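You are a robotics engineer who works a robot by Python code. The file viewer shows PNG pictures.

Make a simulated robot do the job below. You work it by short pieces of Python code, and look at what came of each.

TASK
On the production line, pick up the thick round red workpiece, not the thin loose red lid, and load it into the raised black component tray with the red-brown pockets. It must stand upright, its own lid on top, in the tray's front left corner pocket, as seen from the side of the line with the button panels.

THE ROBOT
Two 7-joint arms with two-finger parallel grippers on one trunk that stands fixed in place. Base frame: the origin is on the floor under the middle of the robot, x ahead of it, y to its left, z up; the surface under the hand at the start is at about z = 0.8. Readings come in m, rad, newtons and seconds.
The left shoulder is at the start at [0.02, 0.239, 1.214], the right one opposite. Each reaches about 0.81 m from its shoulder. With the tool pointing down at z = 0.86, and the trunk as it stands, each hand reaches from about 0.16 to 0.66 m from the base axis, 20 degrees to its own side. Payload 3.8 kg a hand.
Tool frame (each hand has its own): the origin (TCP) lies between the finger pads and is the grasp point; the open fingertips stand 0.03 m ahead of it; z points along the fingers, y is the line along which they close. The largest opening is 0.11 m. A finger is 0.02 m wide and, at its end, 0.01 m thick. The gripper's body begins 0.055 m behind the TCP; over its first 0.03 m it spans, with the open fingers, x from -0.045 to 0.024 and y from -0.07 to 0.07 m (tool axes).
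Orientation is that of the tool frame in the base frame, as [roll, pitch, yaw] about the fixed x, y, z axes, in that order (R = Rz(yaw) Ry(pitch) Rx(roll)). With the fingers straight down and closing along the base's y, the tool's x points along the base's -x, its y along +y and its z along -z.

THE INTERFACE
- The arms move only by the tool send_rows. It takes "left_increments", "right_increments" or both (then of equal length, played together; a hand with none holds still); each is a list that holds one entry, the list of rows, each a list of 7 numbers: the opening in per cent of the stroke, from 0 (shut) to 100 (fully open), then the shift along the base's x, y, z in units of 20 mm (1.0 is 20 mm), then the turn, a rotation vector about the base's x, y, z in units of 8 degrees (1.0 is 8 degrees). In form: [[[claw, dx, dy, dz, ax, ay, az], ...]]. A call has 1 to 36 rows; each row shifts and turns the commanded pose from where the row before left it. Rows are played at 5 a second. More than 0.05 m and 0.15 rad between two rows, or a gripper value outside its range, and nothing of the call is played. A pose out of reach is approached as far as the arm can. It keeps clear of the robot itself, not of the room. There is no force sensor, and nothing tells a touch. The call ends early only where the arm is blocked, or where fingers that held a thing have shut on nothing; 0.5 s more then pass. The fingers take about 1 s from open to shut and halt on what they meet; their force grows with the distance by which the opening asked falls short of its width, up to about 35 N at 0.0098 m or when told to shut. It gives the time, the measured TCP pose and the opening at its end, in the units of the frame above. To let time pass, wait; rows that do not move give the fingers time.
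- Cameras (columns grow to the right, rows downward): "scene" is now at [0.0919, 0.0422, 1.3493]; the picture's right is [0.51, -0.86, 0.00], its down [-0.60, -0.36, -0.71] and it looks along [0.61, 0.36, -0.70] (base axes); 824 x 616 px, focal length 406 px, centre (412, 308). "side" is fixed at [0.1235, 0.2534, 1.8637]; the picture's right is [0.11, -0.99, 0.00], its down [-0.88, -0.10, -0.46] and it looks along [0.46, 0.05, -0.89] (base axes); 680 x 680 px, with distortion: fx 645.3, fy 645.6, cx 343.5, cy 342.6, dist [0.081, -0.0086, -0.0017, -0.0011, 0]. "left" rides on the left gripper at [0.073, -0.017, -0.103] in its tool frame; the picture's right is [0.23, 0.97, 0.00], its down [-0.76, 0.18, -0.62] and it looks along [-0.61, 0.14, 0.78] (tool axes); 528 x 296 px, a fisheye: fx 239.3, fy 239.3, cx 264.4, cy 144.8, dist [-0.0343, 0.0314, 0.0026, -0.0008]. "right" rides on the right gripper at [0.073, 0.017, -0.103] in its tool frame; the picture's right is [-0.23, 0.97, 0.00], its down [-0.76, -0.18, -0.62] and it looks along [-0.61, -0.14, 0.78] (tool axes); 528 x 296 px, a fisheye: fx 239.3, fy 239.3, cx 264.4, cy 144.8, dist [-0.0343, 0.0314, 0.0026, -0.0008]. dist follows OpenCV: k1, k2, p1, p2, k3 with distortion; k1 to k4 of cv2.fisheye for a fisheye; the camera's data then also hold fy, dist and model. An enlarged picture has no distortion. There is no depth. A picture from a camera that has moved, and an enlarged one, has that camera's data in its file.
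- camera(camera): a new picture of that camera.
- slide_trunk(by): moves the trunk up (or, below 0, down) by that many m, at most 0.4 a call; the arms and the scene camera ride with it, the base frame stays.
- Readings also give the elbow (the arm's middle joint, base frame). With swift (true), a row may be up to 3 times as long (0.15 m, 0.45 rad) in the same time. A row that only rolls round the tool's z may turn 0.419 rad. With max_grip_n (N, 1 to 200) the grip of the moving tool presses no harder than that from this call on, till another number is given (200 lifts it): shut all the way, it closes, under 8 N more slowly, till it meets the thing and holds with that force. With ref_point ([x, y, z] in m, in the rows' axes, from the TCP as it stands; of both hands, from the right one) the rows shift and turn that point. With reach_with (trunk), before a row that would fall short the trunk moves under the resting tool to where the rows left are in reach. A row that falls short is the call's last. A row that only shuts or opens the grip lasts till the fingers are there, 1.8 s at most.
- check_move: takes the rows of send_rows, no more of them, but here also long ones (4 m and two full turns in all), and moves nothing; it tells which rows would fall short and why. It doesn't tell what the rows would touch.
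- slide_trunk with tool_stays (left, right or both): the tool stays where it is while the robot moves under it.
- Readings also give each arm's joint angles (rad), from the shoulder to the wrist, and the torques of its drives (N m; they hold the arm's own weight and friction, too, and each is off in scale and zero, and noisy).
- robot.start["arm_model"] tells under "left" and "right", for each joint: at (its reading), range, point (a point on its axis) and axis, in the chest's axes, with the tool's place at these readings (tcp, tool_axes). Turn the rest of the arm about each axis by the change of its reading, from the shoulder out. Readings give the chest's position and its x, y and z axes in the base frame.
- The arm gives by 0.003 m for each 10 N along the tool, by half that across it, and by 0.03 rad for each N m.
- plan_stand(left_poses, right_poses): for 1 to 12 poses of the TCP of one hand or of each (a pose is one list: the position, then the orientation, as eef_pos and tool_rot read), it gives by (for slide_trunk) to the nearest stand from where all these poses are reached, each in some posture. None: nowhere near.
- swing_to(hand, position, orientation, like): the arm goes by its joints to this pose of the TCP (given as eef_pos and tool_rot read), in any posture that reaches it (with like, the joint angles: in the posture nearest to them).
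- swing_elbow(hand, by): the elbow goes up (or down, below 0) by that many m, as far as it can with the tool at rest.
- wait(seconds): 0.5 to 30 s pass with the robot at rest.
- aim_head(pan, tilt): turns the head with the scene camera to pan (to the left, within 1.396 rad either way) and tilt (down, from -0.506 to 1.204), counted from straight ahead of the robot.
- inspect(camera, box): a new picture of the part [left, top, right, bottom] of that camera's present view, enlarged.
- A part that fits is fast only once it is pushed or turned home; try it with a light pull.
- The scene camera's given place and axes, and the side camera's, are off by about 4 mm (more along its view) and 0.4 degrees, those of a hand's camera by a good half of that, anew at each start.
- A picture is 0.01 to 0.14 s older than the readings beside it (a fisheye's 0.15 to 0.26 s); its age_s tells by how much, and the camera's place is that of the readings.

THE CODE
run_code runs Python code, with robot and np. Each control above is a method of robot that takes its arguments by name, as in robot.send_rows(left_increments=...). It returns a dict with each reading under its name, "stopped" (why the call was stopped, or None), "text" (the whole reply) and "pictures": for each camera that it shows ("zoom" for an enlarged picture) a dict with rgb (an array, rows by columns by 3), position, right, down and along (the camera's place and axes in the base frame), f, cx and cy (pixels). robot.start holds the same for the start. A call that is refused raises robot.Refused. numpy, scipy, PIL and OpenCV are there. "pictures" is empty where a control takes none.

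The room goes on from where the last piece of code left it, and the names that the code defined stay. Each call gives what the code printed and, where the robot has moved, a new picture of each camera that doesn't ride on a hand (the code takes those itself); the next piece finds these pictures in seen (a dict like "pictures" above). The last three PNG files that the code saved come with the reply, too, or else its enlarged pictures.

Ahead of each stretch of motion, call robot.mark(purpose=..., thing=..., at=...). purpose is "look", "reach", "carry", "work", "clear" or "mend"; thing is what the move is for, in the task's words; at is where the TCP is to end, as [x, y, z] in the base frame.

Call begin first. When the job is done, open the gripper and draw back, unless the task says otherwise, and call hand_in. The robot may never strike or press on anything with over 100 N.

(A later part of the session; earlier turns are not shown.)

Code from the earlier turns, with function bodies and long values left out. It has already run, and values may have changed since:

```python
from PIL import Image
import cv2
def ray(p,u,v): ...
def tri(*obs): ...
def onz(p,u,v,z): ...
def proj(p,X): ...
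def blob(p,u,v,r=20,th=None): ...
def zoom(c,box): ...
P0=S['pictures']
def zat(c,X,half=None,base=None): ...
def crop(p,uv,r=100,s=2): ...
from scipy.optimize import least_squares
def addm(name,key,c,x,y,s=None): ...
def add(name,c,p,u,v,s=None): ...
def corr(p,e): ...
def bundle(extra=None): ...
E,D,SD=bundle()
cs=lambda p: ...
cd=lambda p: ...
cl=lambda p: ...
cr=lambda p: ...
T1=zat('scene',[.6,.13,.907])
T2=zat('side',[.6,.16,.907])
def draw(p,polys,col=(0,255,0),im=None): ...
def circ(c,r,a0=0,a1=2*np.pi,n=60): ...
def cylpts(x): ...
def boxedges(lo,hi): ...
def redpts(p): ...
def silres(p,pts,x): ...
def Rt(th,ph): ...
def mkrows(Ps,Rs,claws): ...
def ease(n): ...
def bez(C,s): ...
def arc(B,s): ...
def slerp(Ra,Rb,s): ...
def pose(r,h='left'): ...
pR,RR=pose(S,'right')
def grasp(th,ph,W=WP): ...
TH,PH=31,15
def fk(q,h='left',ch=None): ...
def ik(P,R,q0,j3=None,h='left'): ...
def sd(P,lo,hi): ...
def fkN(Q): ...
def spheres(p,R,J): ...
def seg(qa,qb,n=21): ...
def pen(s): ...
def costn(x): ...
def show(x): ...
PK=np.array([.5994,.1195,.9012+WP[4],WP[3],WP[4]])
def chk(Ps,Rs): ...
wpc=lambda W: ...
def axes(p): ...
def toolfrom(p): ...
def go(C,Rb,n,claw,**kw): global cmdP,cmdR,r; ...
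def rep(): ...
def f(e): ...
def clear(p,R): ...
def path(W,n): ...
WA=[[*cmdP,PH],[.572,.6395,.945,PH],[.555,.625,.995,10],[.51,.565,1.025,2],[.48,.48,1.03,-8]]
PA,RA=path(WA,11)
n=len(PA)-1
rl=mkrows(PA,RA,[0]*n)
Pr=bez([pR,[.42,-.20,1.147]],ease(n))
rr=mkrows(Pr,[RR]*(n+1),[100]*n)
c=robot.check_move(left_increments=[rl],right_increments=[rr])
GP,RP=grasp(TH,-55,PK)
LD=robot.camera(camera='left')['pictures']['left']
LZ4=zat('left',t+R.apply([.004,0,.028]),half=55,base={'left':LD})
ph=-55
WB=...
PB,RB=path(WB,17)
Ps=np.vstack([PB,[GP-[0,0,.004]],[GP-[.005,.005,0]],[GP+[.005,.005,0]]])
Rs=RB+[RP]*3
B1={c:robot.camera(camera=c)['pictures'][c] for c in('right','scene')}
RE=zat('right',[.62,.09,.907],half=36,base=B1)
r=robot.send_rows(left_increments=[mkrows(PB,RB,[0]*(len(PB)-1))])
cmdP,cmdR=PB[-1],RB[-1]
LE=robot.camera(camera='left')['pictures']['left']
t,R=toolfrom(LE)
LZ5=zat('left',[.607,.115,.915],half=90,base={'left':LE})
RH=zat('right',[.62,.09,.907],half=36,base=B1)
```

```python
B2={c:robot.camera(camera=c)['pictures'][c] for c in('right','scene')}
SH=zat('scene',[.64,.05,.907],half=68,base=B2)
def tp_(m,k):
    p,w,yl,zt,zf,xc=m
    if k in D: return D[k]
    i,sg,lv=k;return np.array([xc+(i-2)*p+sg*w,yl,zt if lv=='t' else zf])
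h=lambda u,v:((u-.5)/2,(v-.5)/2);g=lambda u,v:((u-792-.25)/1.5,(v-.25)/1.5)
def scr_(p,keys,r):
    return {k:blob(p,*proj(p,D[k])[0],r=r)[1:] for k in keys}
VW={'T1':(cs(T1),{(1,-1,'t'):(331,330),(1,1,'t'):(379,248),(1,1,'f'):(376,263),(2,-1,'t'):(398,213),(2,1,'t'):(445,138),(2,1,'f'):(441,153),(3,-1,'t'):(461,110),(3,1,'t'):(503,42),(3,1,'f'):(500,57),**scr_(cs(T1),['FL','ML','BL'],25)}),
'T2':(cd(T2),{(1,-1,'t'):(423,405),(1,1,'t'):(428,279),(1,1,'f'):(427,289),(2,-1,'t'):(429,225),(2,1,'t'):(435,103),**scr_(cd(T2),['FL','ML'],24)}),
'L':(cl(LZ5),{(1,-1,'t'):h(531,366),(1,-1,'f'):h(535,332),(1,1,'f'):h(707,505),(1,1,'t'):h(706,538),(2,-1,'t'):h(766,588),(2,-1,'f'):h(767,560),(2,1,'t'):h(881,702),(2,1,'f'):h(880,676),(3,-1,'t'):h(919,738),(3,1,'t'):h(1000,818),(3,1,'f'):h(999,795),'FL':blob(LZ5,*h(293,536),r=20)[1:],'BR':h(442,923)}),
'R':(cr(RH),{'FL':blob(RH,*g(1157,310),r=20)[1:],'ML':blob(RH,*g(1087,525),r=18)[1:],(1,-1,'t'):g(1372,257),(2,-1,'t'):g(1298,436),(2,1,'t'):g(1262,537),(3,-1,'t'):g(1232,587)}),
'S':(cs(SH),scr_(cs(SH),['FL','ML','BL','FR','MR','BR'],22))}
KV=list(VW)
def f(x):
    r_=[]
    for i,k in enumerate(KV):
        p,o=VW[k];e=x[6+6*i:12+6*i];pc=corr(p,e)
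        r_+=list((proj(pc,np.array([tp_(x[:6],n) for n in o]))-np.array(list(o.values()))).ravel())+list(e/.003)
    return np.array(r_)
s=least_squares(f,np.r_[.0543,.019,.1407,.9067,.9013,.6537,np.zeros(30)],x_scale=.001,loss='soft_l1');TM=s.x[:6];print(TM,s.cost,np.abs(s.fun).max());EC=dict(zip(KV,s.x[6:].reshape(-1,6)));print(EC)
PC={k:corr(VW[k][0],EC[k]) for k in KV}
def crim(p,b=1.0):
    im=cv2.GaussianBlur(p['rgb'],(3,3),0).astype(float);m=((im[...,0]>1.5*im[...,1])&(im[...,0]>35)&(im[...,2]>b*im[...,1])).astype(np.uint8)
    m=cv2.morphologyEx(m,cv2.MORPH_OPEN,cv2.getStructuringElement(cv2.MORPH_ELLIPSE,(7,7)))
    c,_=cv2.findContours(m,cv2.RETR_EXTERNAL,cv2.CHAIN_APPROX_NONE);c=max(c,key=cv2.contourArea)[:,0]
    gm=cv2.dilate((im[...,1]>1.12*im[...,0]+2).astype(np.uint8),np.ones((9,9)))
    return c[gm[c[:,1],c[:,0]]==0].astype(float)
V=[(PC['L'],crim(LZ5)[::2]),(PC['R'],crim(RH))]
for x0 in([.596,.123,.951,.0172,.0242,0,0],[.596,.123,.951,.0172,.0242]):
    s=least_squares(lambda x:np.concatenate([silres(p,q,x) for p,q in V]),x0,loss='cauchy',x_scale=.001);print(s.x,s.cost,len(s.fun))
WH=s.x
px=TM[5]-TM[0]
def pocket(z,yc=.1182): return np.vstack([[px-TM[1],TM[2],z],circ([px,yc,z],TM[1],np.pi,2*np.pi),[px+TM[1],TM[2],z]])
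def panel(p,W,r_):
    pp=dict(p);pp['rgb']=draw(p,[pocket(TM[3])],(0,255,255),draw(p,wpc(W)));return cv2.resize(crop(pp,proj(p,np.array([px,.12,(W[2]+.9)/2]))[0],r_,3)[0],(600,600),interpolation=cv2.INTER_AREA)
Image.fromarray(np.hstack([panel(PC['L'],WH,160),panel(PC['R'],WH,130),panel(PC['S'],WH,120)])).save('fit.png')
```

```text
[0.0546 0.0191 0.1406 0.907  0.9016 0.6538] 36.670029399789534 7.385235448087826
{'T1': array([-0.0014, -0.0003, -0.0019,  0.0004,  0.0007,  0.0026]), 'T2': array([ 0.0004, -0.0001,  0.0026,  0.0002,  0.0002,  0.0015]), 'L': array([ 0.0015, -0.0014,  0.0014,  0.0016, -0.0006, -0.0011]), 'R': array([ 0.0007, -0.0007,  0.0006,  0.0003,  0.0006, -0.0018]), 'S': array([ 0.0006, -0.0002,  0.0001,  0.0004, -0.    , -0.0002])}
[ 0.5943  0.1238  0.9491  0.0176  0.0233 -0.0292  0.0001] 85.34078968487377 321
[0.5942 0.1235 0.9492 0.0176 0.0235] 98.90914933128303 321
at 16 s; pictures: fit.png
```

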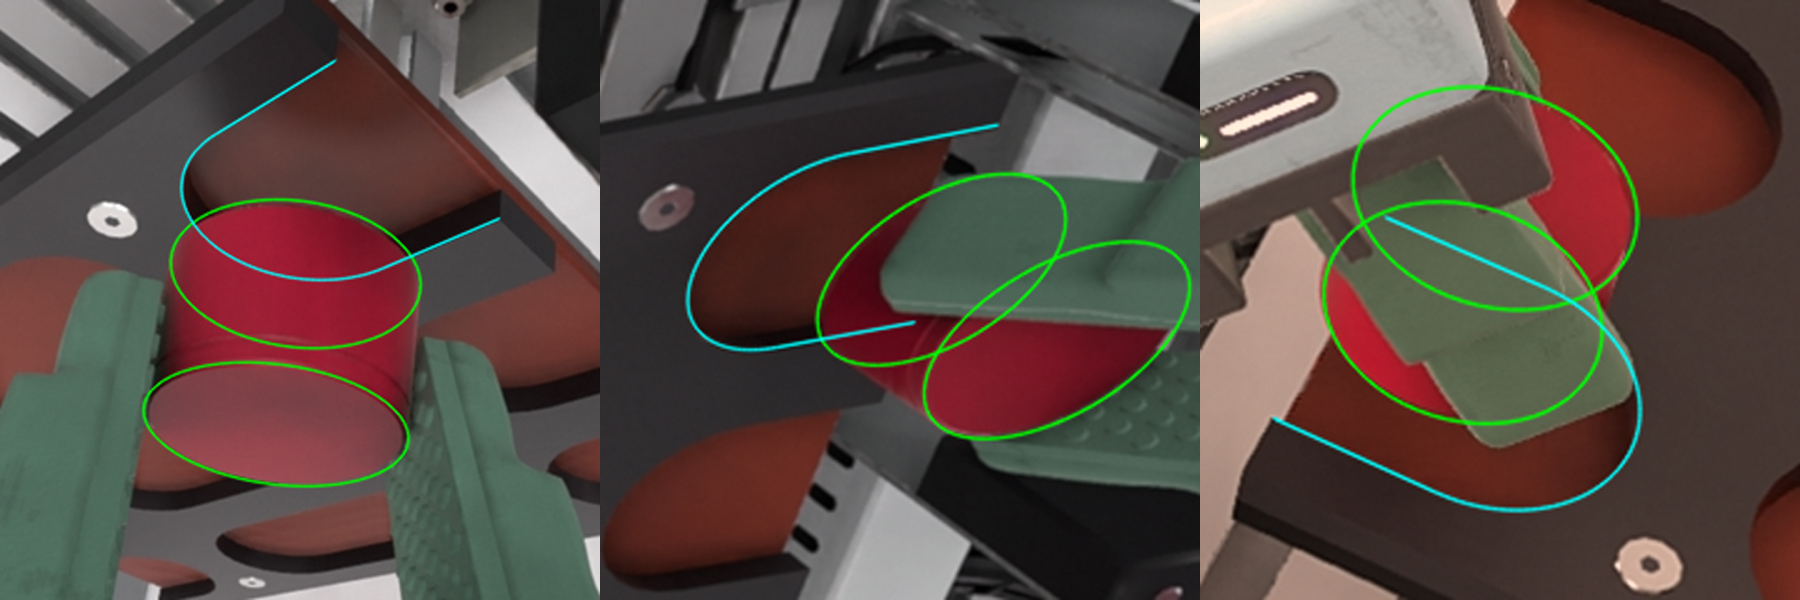

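```python
tgt=np.array([px,.1200]);mv=np.r_[tgt-WH[:2],-.0158]
robot.mark(purpose='carry',thing='thick round red workpiece',at=(np.array(r['left_eef_pos'])+np.r_[mv[:2],-.024]).tolist())
go([cmdP+mv*[1,1,.45],cmdP+mv],cmdR,5,0)
def track(p0,o0,p1,rad=14,sr=14):
    # follow tray features from a calibrated picture into a new one, then refit that camera
    obs={}
    for k in o0:
        X=tp_(TM,k);Q=X+np.array([[0,0,0],[.01,0,0],[0,.01,0]]);M=cv2.getAffineTransform(proj(p0,Q).astype(np.float32),proj(p1,Q).astype(np.float32))
        w=cv2.warpAffine(p0['rgb'],M,p1['rgb'].shape[1::-1]);c=proj(p1,X)[0];u,v=np.round(c).astype(int);m=rad+sr
        if min(u,v)<m or u>=w.shape[1]-m or v>=w.shape[0]-m: continue
        cc=cv2.matchTemplate(p1['rgb'][v-m:v+m+1,u-m:u+m+1],w[v-rad:v+rad+1,u-rad:u+rad+1],cv2.TM_CCOEFF_NORMED)
        cc=cv2.resize(cc,None,fx=5,fy=5,interpolation=cv2.INTER_CUBIC);_,mx,_,lc=cv2.minMaxLoc(cc)
        if mx>.85: obs[k]=c+(np.array(lc)-2)/5-sr
    X=np.array([tp_(TM,k) for k in obs]);uv=np.array(list(obs.values()))
    s=least_squares(lambda e:np.r_[(proj(corr(p1,e),X)-uv).ravel(),e/.002],np.zeros(6),x_scale=.001,loss='soft_l1');print(len(obs),s.x,round(s.cost,2))
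    return corr(p1,s.x)
def measure(z0,fn='fit.png',half=90):
    B={c:robot.camera(camera=c)['pictures'][c] for c in('left','right','scene')}
    L=track(PC['L'],VW['L'][1],corr(cl(zat('left',[.607,.115,.912],half=half,base=B)),EC['L']))
    R_=track(PC['R'],VW['R'][1],corr(cr(zat('right',[.62,.09,.907],half=36,base=B)),EC['R']))
    S_=track(PC['S'],VW['S'][1],corr(cs(zat('scene',[.64,.05,.907],half=68,base=B)),EC['S']),rad=20)
    V=[(L,crim(L)[::2]),(R_,crim(R_))]
    s=least_squares(lambda x:np.concatenate([silres(p,q,np.r_[x,WH[3:]]) for p,q in V]),[px,.12,z0],loss='cauchy',x_scale=.001)
    W=np.r_[s.x,WH[3:]];print('workpiece',W,'off',W[:2]-tgt,'above floor',W[2]-W[4]-TM[4],s.cost,len(s.fun))
    Image.fromarray(np.hstack([panel(L,W,140),panel(R_,W,110),panel(S_,W,110)])).save(fn);return W,(L,R_,S_)
W2,VV=measure(.933)
```

```text
stopped None cmd [0.5958 0.1266 0.9508] {'t': 18.0, 'left_eef_pos': [0.5919, 0.1272, 0.9496], 'left_tool_rot': [-3.14, 0.539, 2.178], 'left_finger_gap': 0.0343, 'left_joint angles': [1.269, -0.314, 2.306, 0.723, 1.829, 0.812, 1.33], 'left_joint torques': [14.62, -0.55, -1.86, -3.52, 0.22, 0.12, -0.12], 'left_elbow': [0.3125, 0.1601, 1.3071], 'chest position': [0.0003, -0.0004, 1.4181]}
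8 [ 0.0029 -0.0011  0.0003  0.0004  0.0004  0.0002] 7.93
5 [-0.     -0.0002 -0.0001  0.0002 -0.0002  0.0001] 0.05
6 [-0.0001 -0.0001 -0.0001 -0.0001 -0.0001 -0.0001] 0.07
workpiece [0.6012 0.1208 0.9348 0.0176 0.0235] off [0.0019 0.0008] above floor 0.009692198580987466 97.5849376307396 318
at 18 s; pictures: scene, side, fit.png
```

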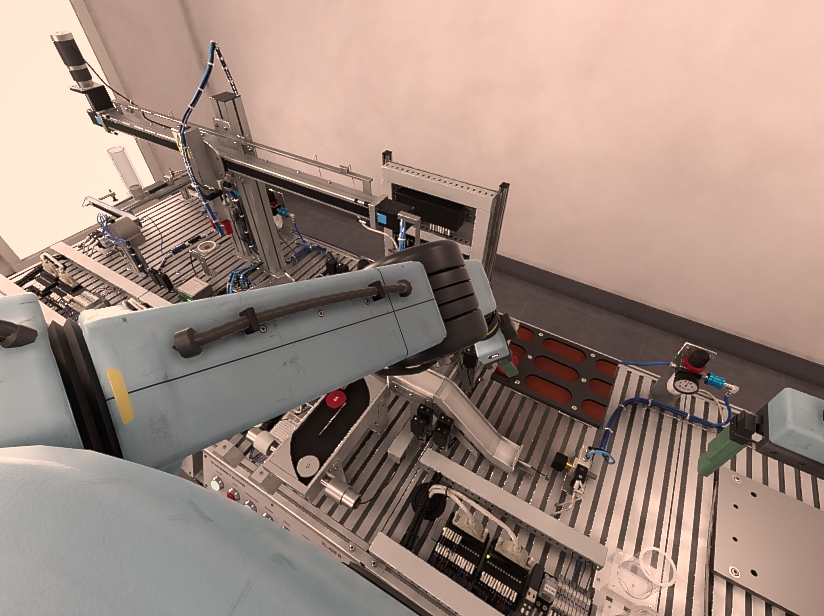

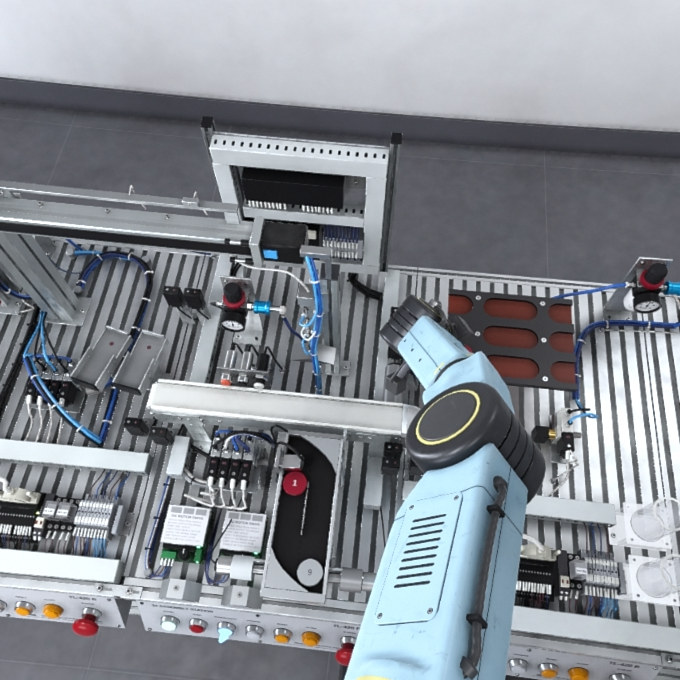

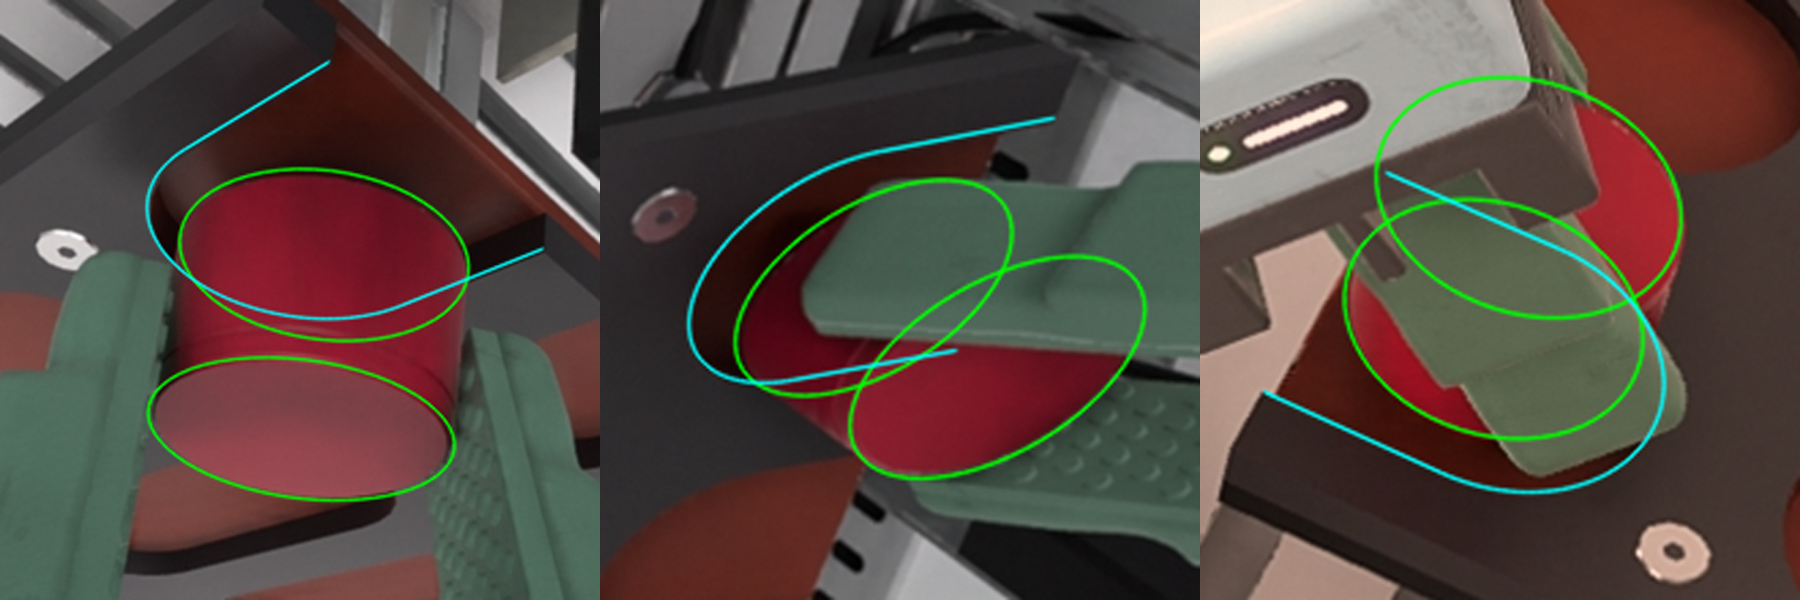

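```python
mv=np.array([-.002,-.0004,-.0045])
go([cmdP+mv*[1,1,.3],cmdP+mv],cmdR,3,0)
W3,VV=measure(.930)
```

```text
stopped None cmd [0.5938 0.1262 0.9463] {'t': 18.9, 'left_eef_pos': [0.591, 0.1277, 0.946], 'left_tool_rot': [-3.14, 0.54, 2.178], 'left_finger_gap': 0.0343, 'left_joint angles': [1.255, -0.309, 2.304, 0.705, 1.827, 0.805, 1.333], 'left_joint torques': [13.96, -0.11, -1.73, -4.19, 0.24, 0.22, -0.13], 'left_elbow': [0.3134, 0.1629, 1.3048], 'chest position': [0.0003, -0.0003, 1.4181]}
9 [ 0.001  -0.001   0.0009  0.0001  0.0006 -0.0002] 16.95
5 [ 0.0001 -0.0002  0.0003  0.0001 -0.0001  0.0001] 0.19
6 [-0.0001 -0.0001 -0.0002 -0.     -0.0001 -0.0002] 0.11
workpiece [0.5995 0.1185 0.9295 0.0176 0.0235] off [ 0.0002 -0.0015] above floor 0.004393811726203345 162.07826811563626 316
at 19 s; pictures: scene, side, fit.png
```

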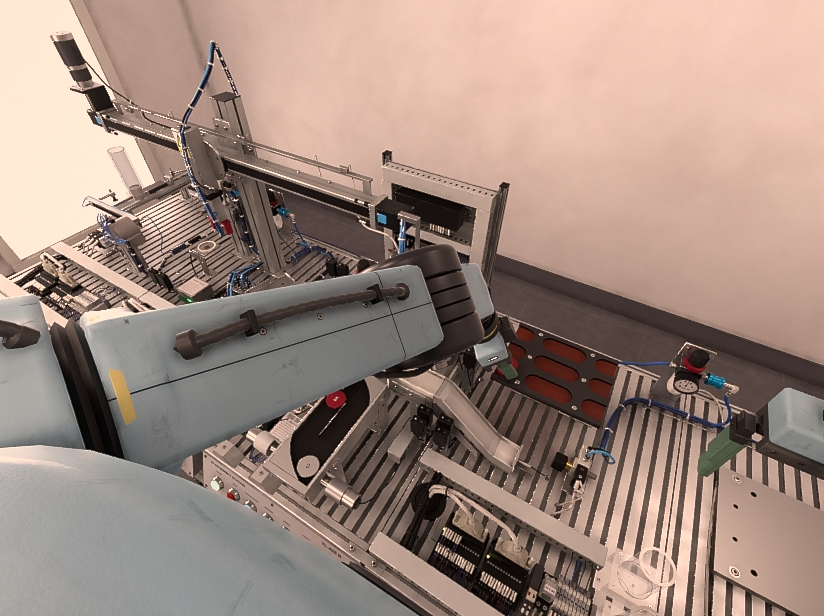

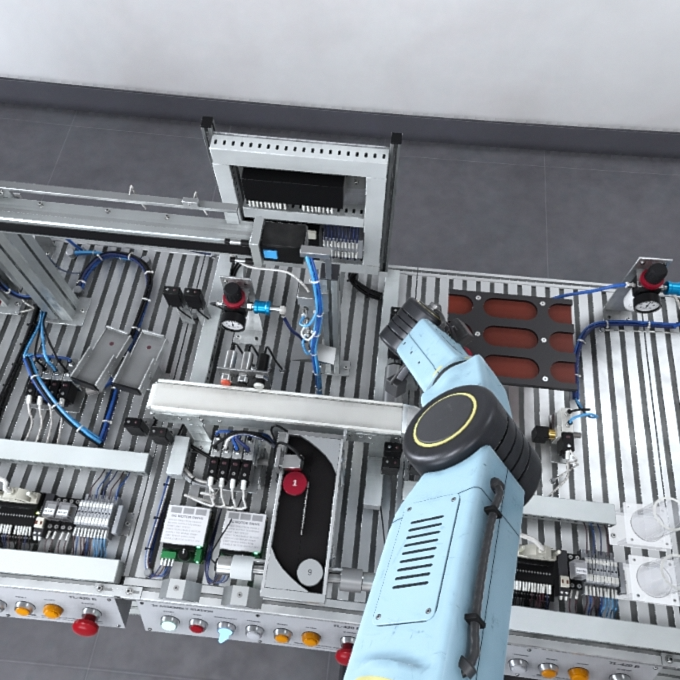

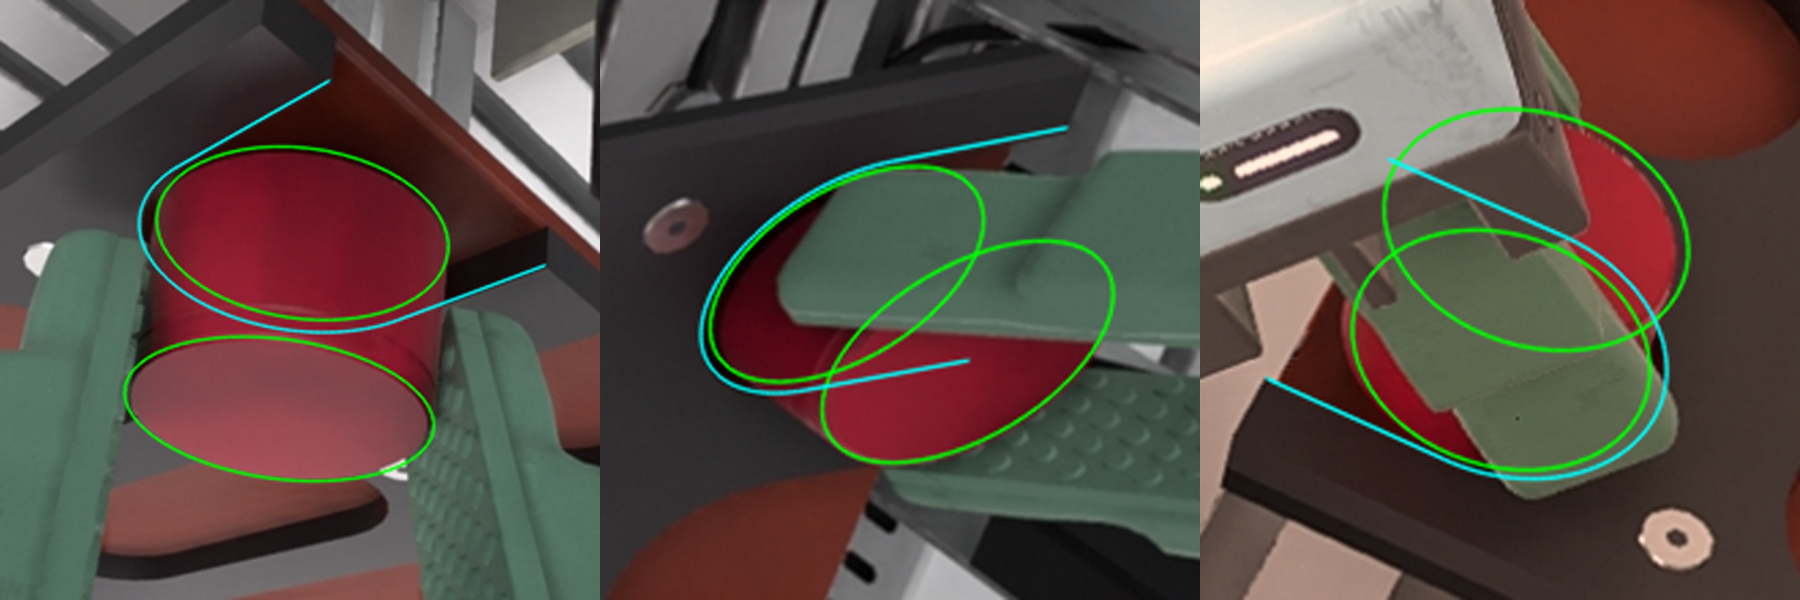

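```python
mv=np.array([0,0,-.0057])
go([cmdP+mv],cmdR,3,0)
W4,VV=measure(.9255)
Image.fromarray(np.hstack([cv2.resize(crop(p,proj(p,np.array([px,.12,.912]))[0],k,3)[0],(600,600),interpolation=cv2.INTER_AREA) for p,k in zip(VV,(140,110,110))])).save('raw.png')
```

```text
stopped None cmd [0.5938 0.1262 0.9406] {'t': 19.7, 'left_eef_pos': [0.5912, 0.1279, 0.9415], 'left_tool_rot': [-3.142, 0.539, 2.178], 'left_finger_gap': 0.0343, 'left_joint angles': [1.239, -0.3, 2.3, 0.681, 1.824, 0.798, 1.342], 'left_joint torques': [14.0, -0.03, -1.75, -4.13, 0.25, 0.15, -0.15], 'left_elbow': [0.3112, 0.1661, 1.2961], 'chest position': [0.0004, -0.0004, 1.4181]}
9 [ 0.0014 -0.0009  0.001  -0.0001 -0.0002  0.0002] 17.39
5 [-0.     -0.0002 -0.      0.0002 -0.0002  0.    ] 0.03
6 [-0.0001 -0.0001 -0.     -0.      0.     -0.0001] 0.05
workpiece [0.5986 0.119  0.9263 0.0176 0.0235] off [-0.0007 -0.001 ] above floor 0.0011192184489113854 176.64549206540767 298
at 20 s; pictures: scene, side, fit.png, raw.png
```

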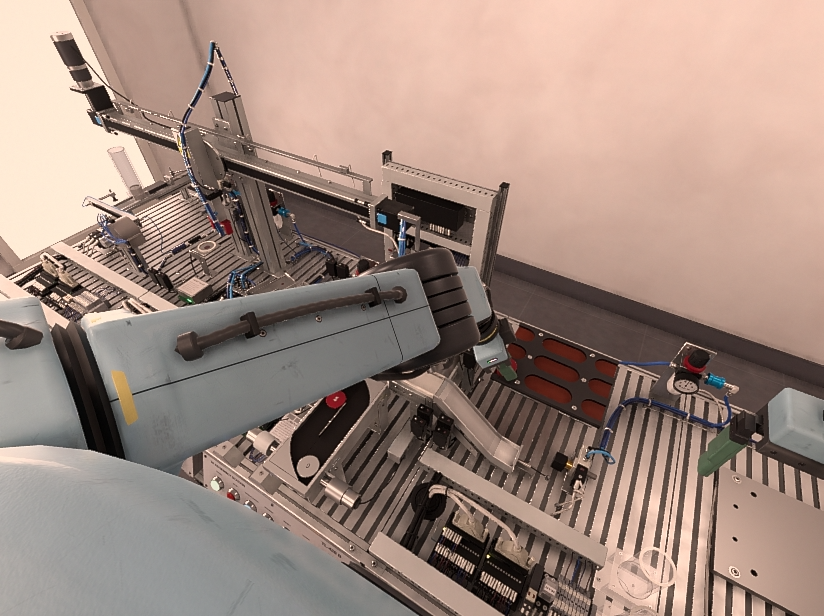

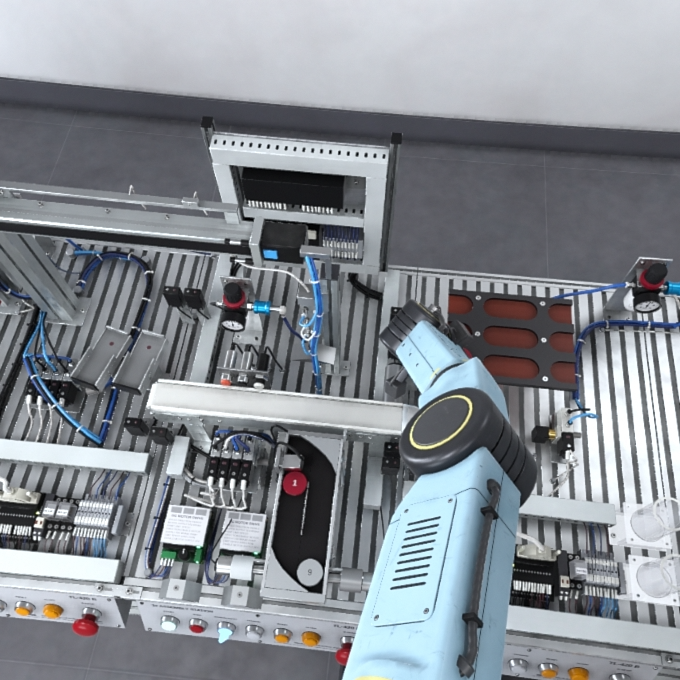

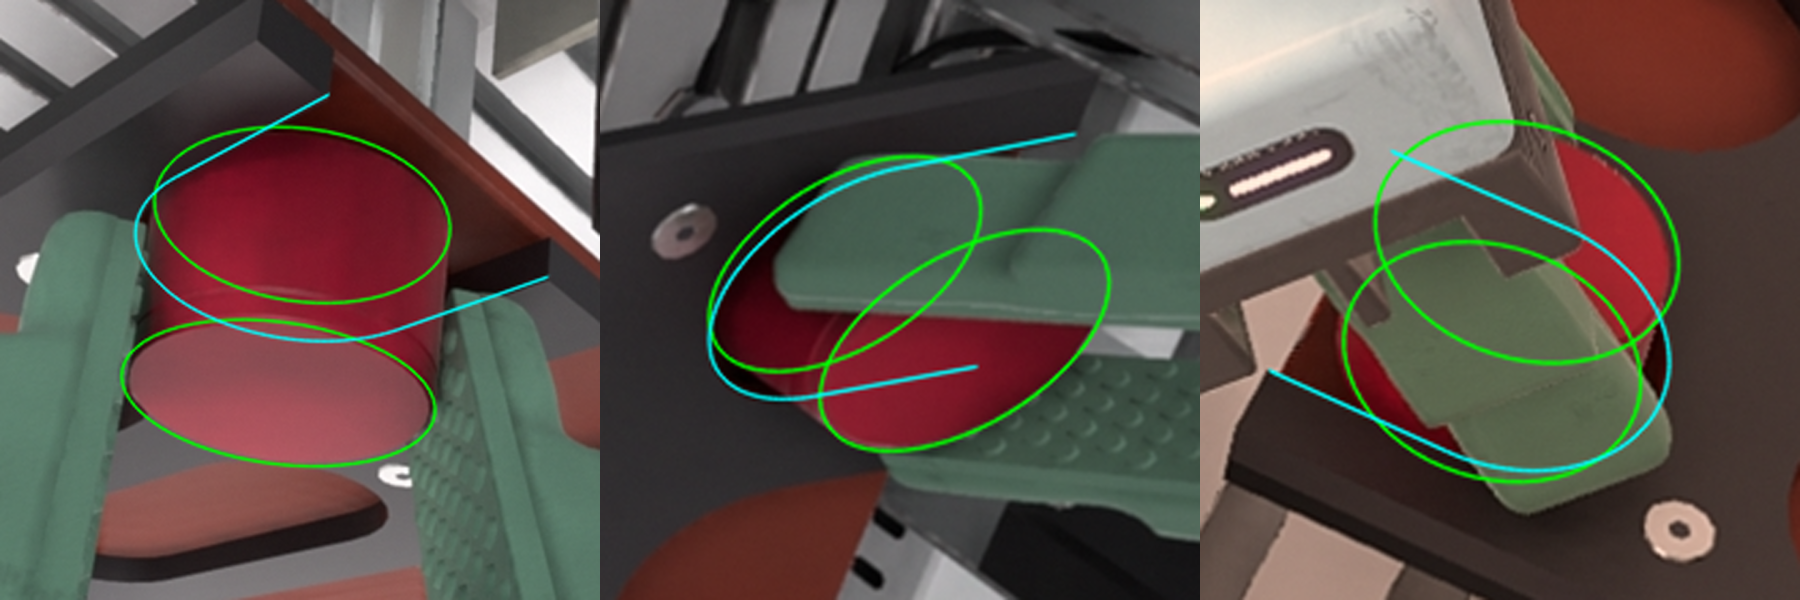

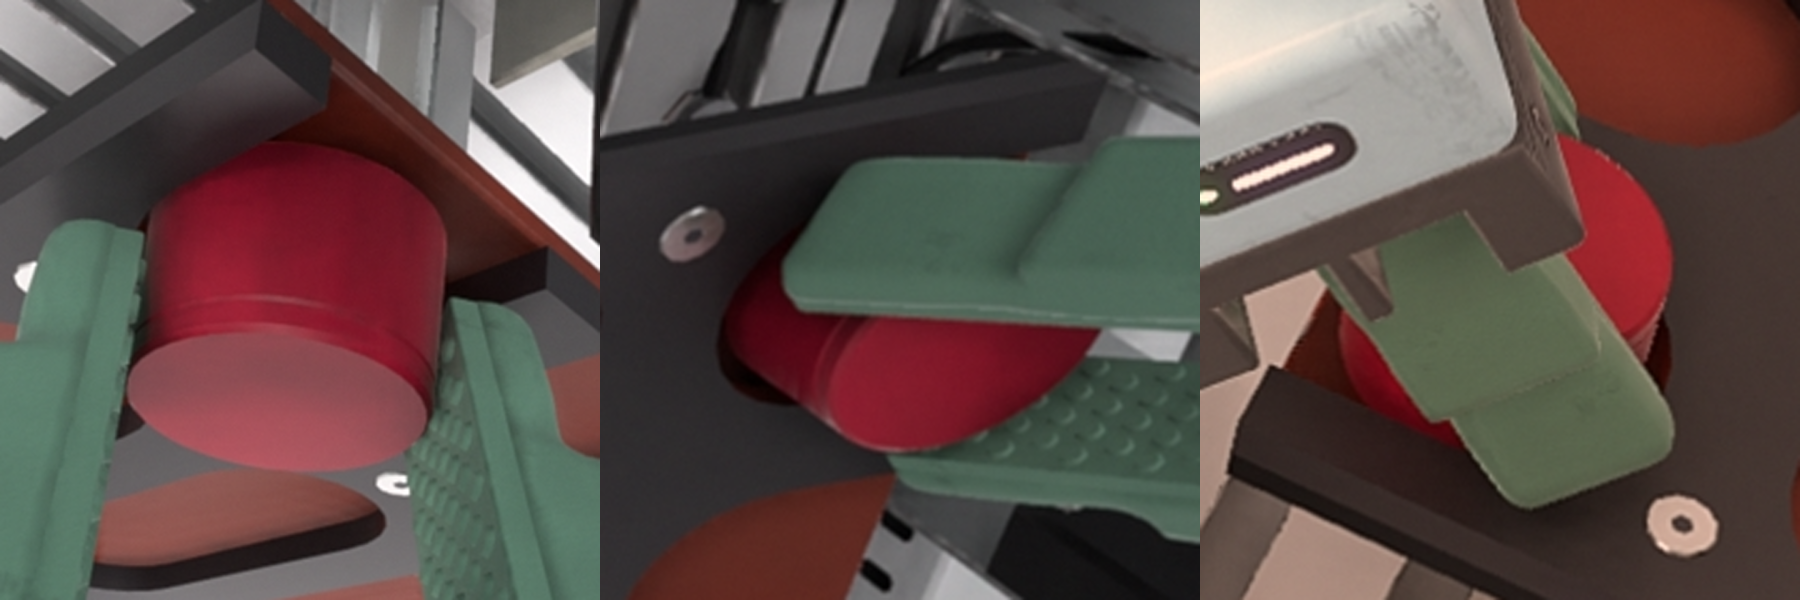

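```python
p0=cmdP+[0,0,-.0008]
WC=[[*p0,-55],[*(p0+[-.004,.006,.035]),-55],[.565,.16,1.015,-55],[.535,.2,1.035,-55]]
PCc,RCc=path(WC,8);print(np.array([clear(p,R) for p,R in zip(PCc,RCc)]).T.round(3))
rows=[[0,0,0,-.04,0,0,0],[55,0,0,0,0,0,0]]+mkrows(PCc,RCc,[55,55,55,60,70,80,90,100])
c=robot.check_move(left_increments=[rows]);print(c['text']);assert 'every row' in c['text']
robot.mark(purpose='clear',thing='thick round red workpiece',at=PCc[-1].tolist())
r=robot.send_rows(left_increments=[rows]);cmdP,cmdR=PCc[-1],RCc[-1];rep()
B={c:robot.camera(camera=c)['pictures'][c] for c in('left','right','scene','side')}
L=track(PC['L'],VW['L'][1],corr(cl(zat('left',[.607,.115,.912],half=50,base=B)),EC['L']))
R_=track(PC['R'],VW['R'][1],corr(cr(zat('right',[.62,.09,.907],half=36,base=B)),EC['R']))
WF=np.r_[px,.12,TM[4]+WH[4],WH[3:]]
Image.fromarray(np.hstack([cv2.resize(L['rgb'],(600,600)),panel(L,WF,140),panel(R_,WF,110)])).save('fit.png')
```

```text
[[0.051 0.051 0.052 0.05  0.046 0.042 0.041 0.04  0.037]
 [0.03  0.035 0.033 0.028 0.026 0.03  0.036 0.042 0.045]]
every row is in reach
stopped None cmd [0.535 0.2   1.035] {'t': 22.3, 'left_eef_pos': [0.5322, 0.203, 1.0345], 'left_tool_rot': [3.136, 0.537, 2.182], 'left_finger_gap': 0.1095, 'left_joint angles': [1.613, -0.4, 2.414, 1.428, 1.969, 1.03, 0.873], 'left_joint torques': [13.0, 0.72, -3.89, -2.68, 0.12, 0.38, -0.07], 'left_elbow': [0.325, 0.1336, 1.4099], 'chest position': [0.0004, -0.0003, 1.4177]}
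8 [ 0.0005 -0.0001  0.0013  0.0005 -0.0003  0.0001] 19.0
5 [-0.0005 -0.0001 -0.0005  0.0002 -0.0001  0.    ] 0.33
at 22 s; pictures: scene, side, fit.png
```

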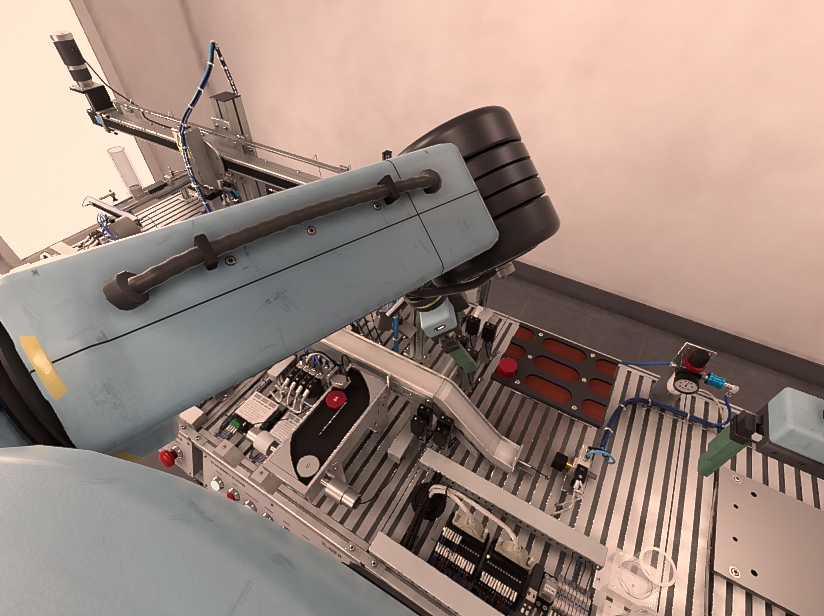

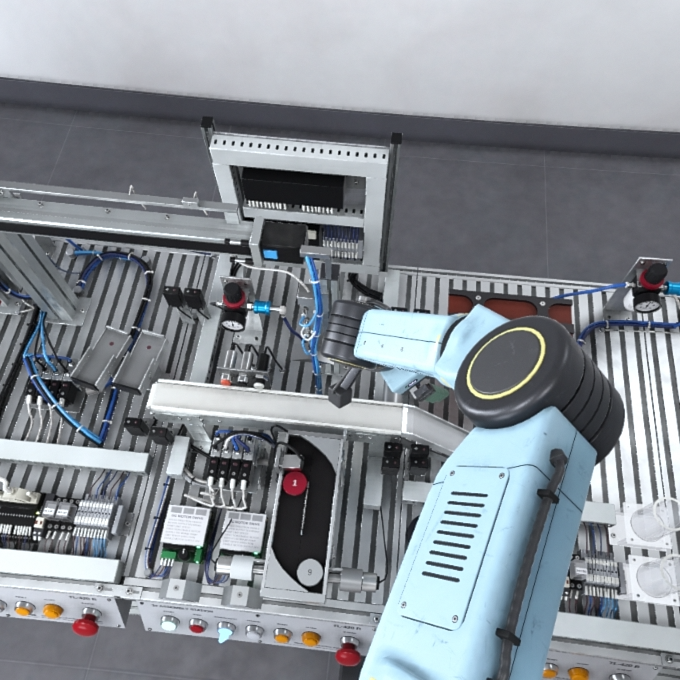

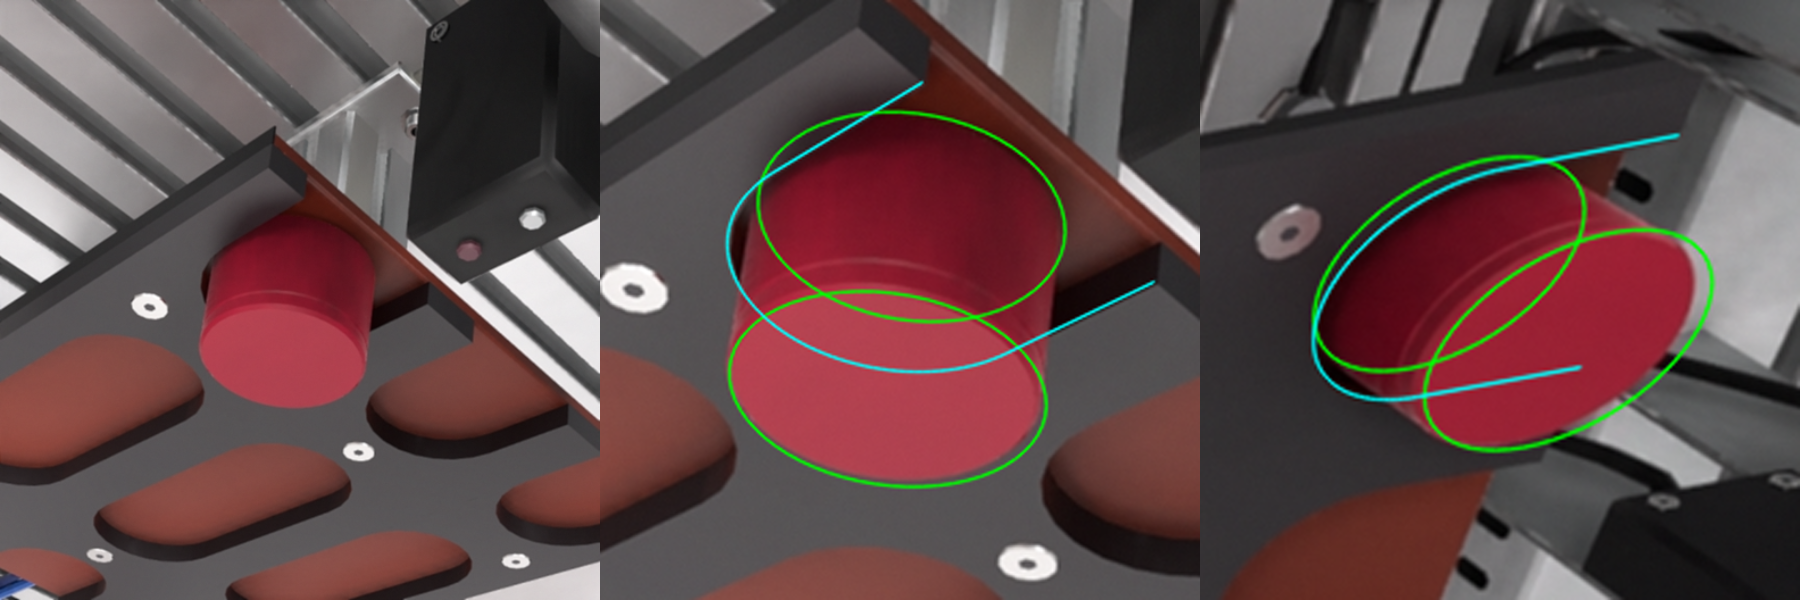

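Request:
hand_in()

```text
Handed in.
```

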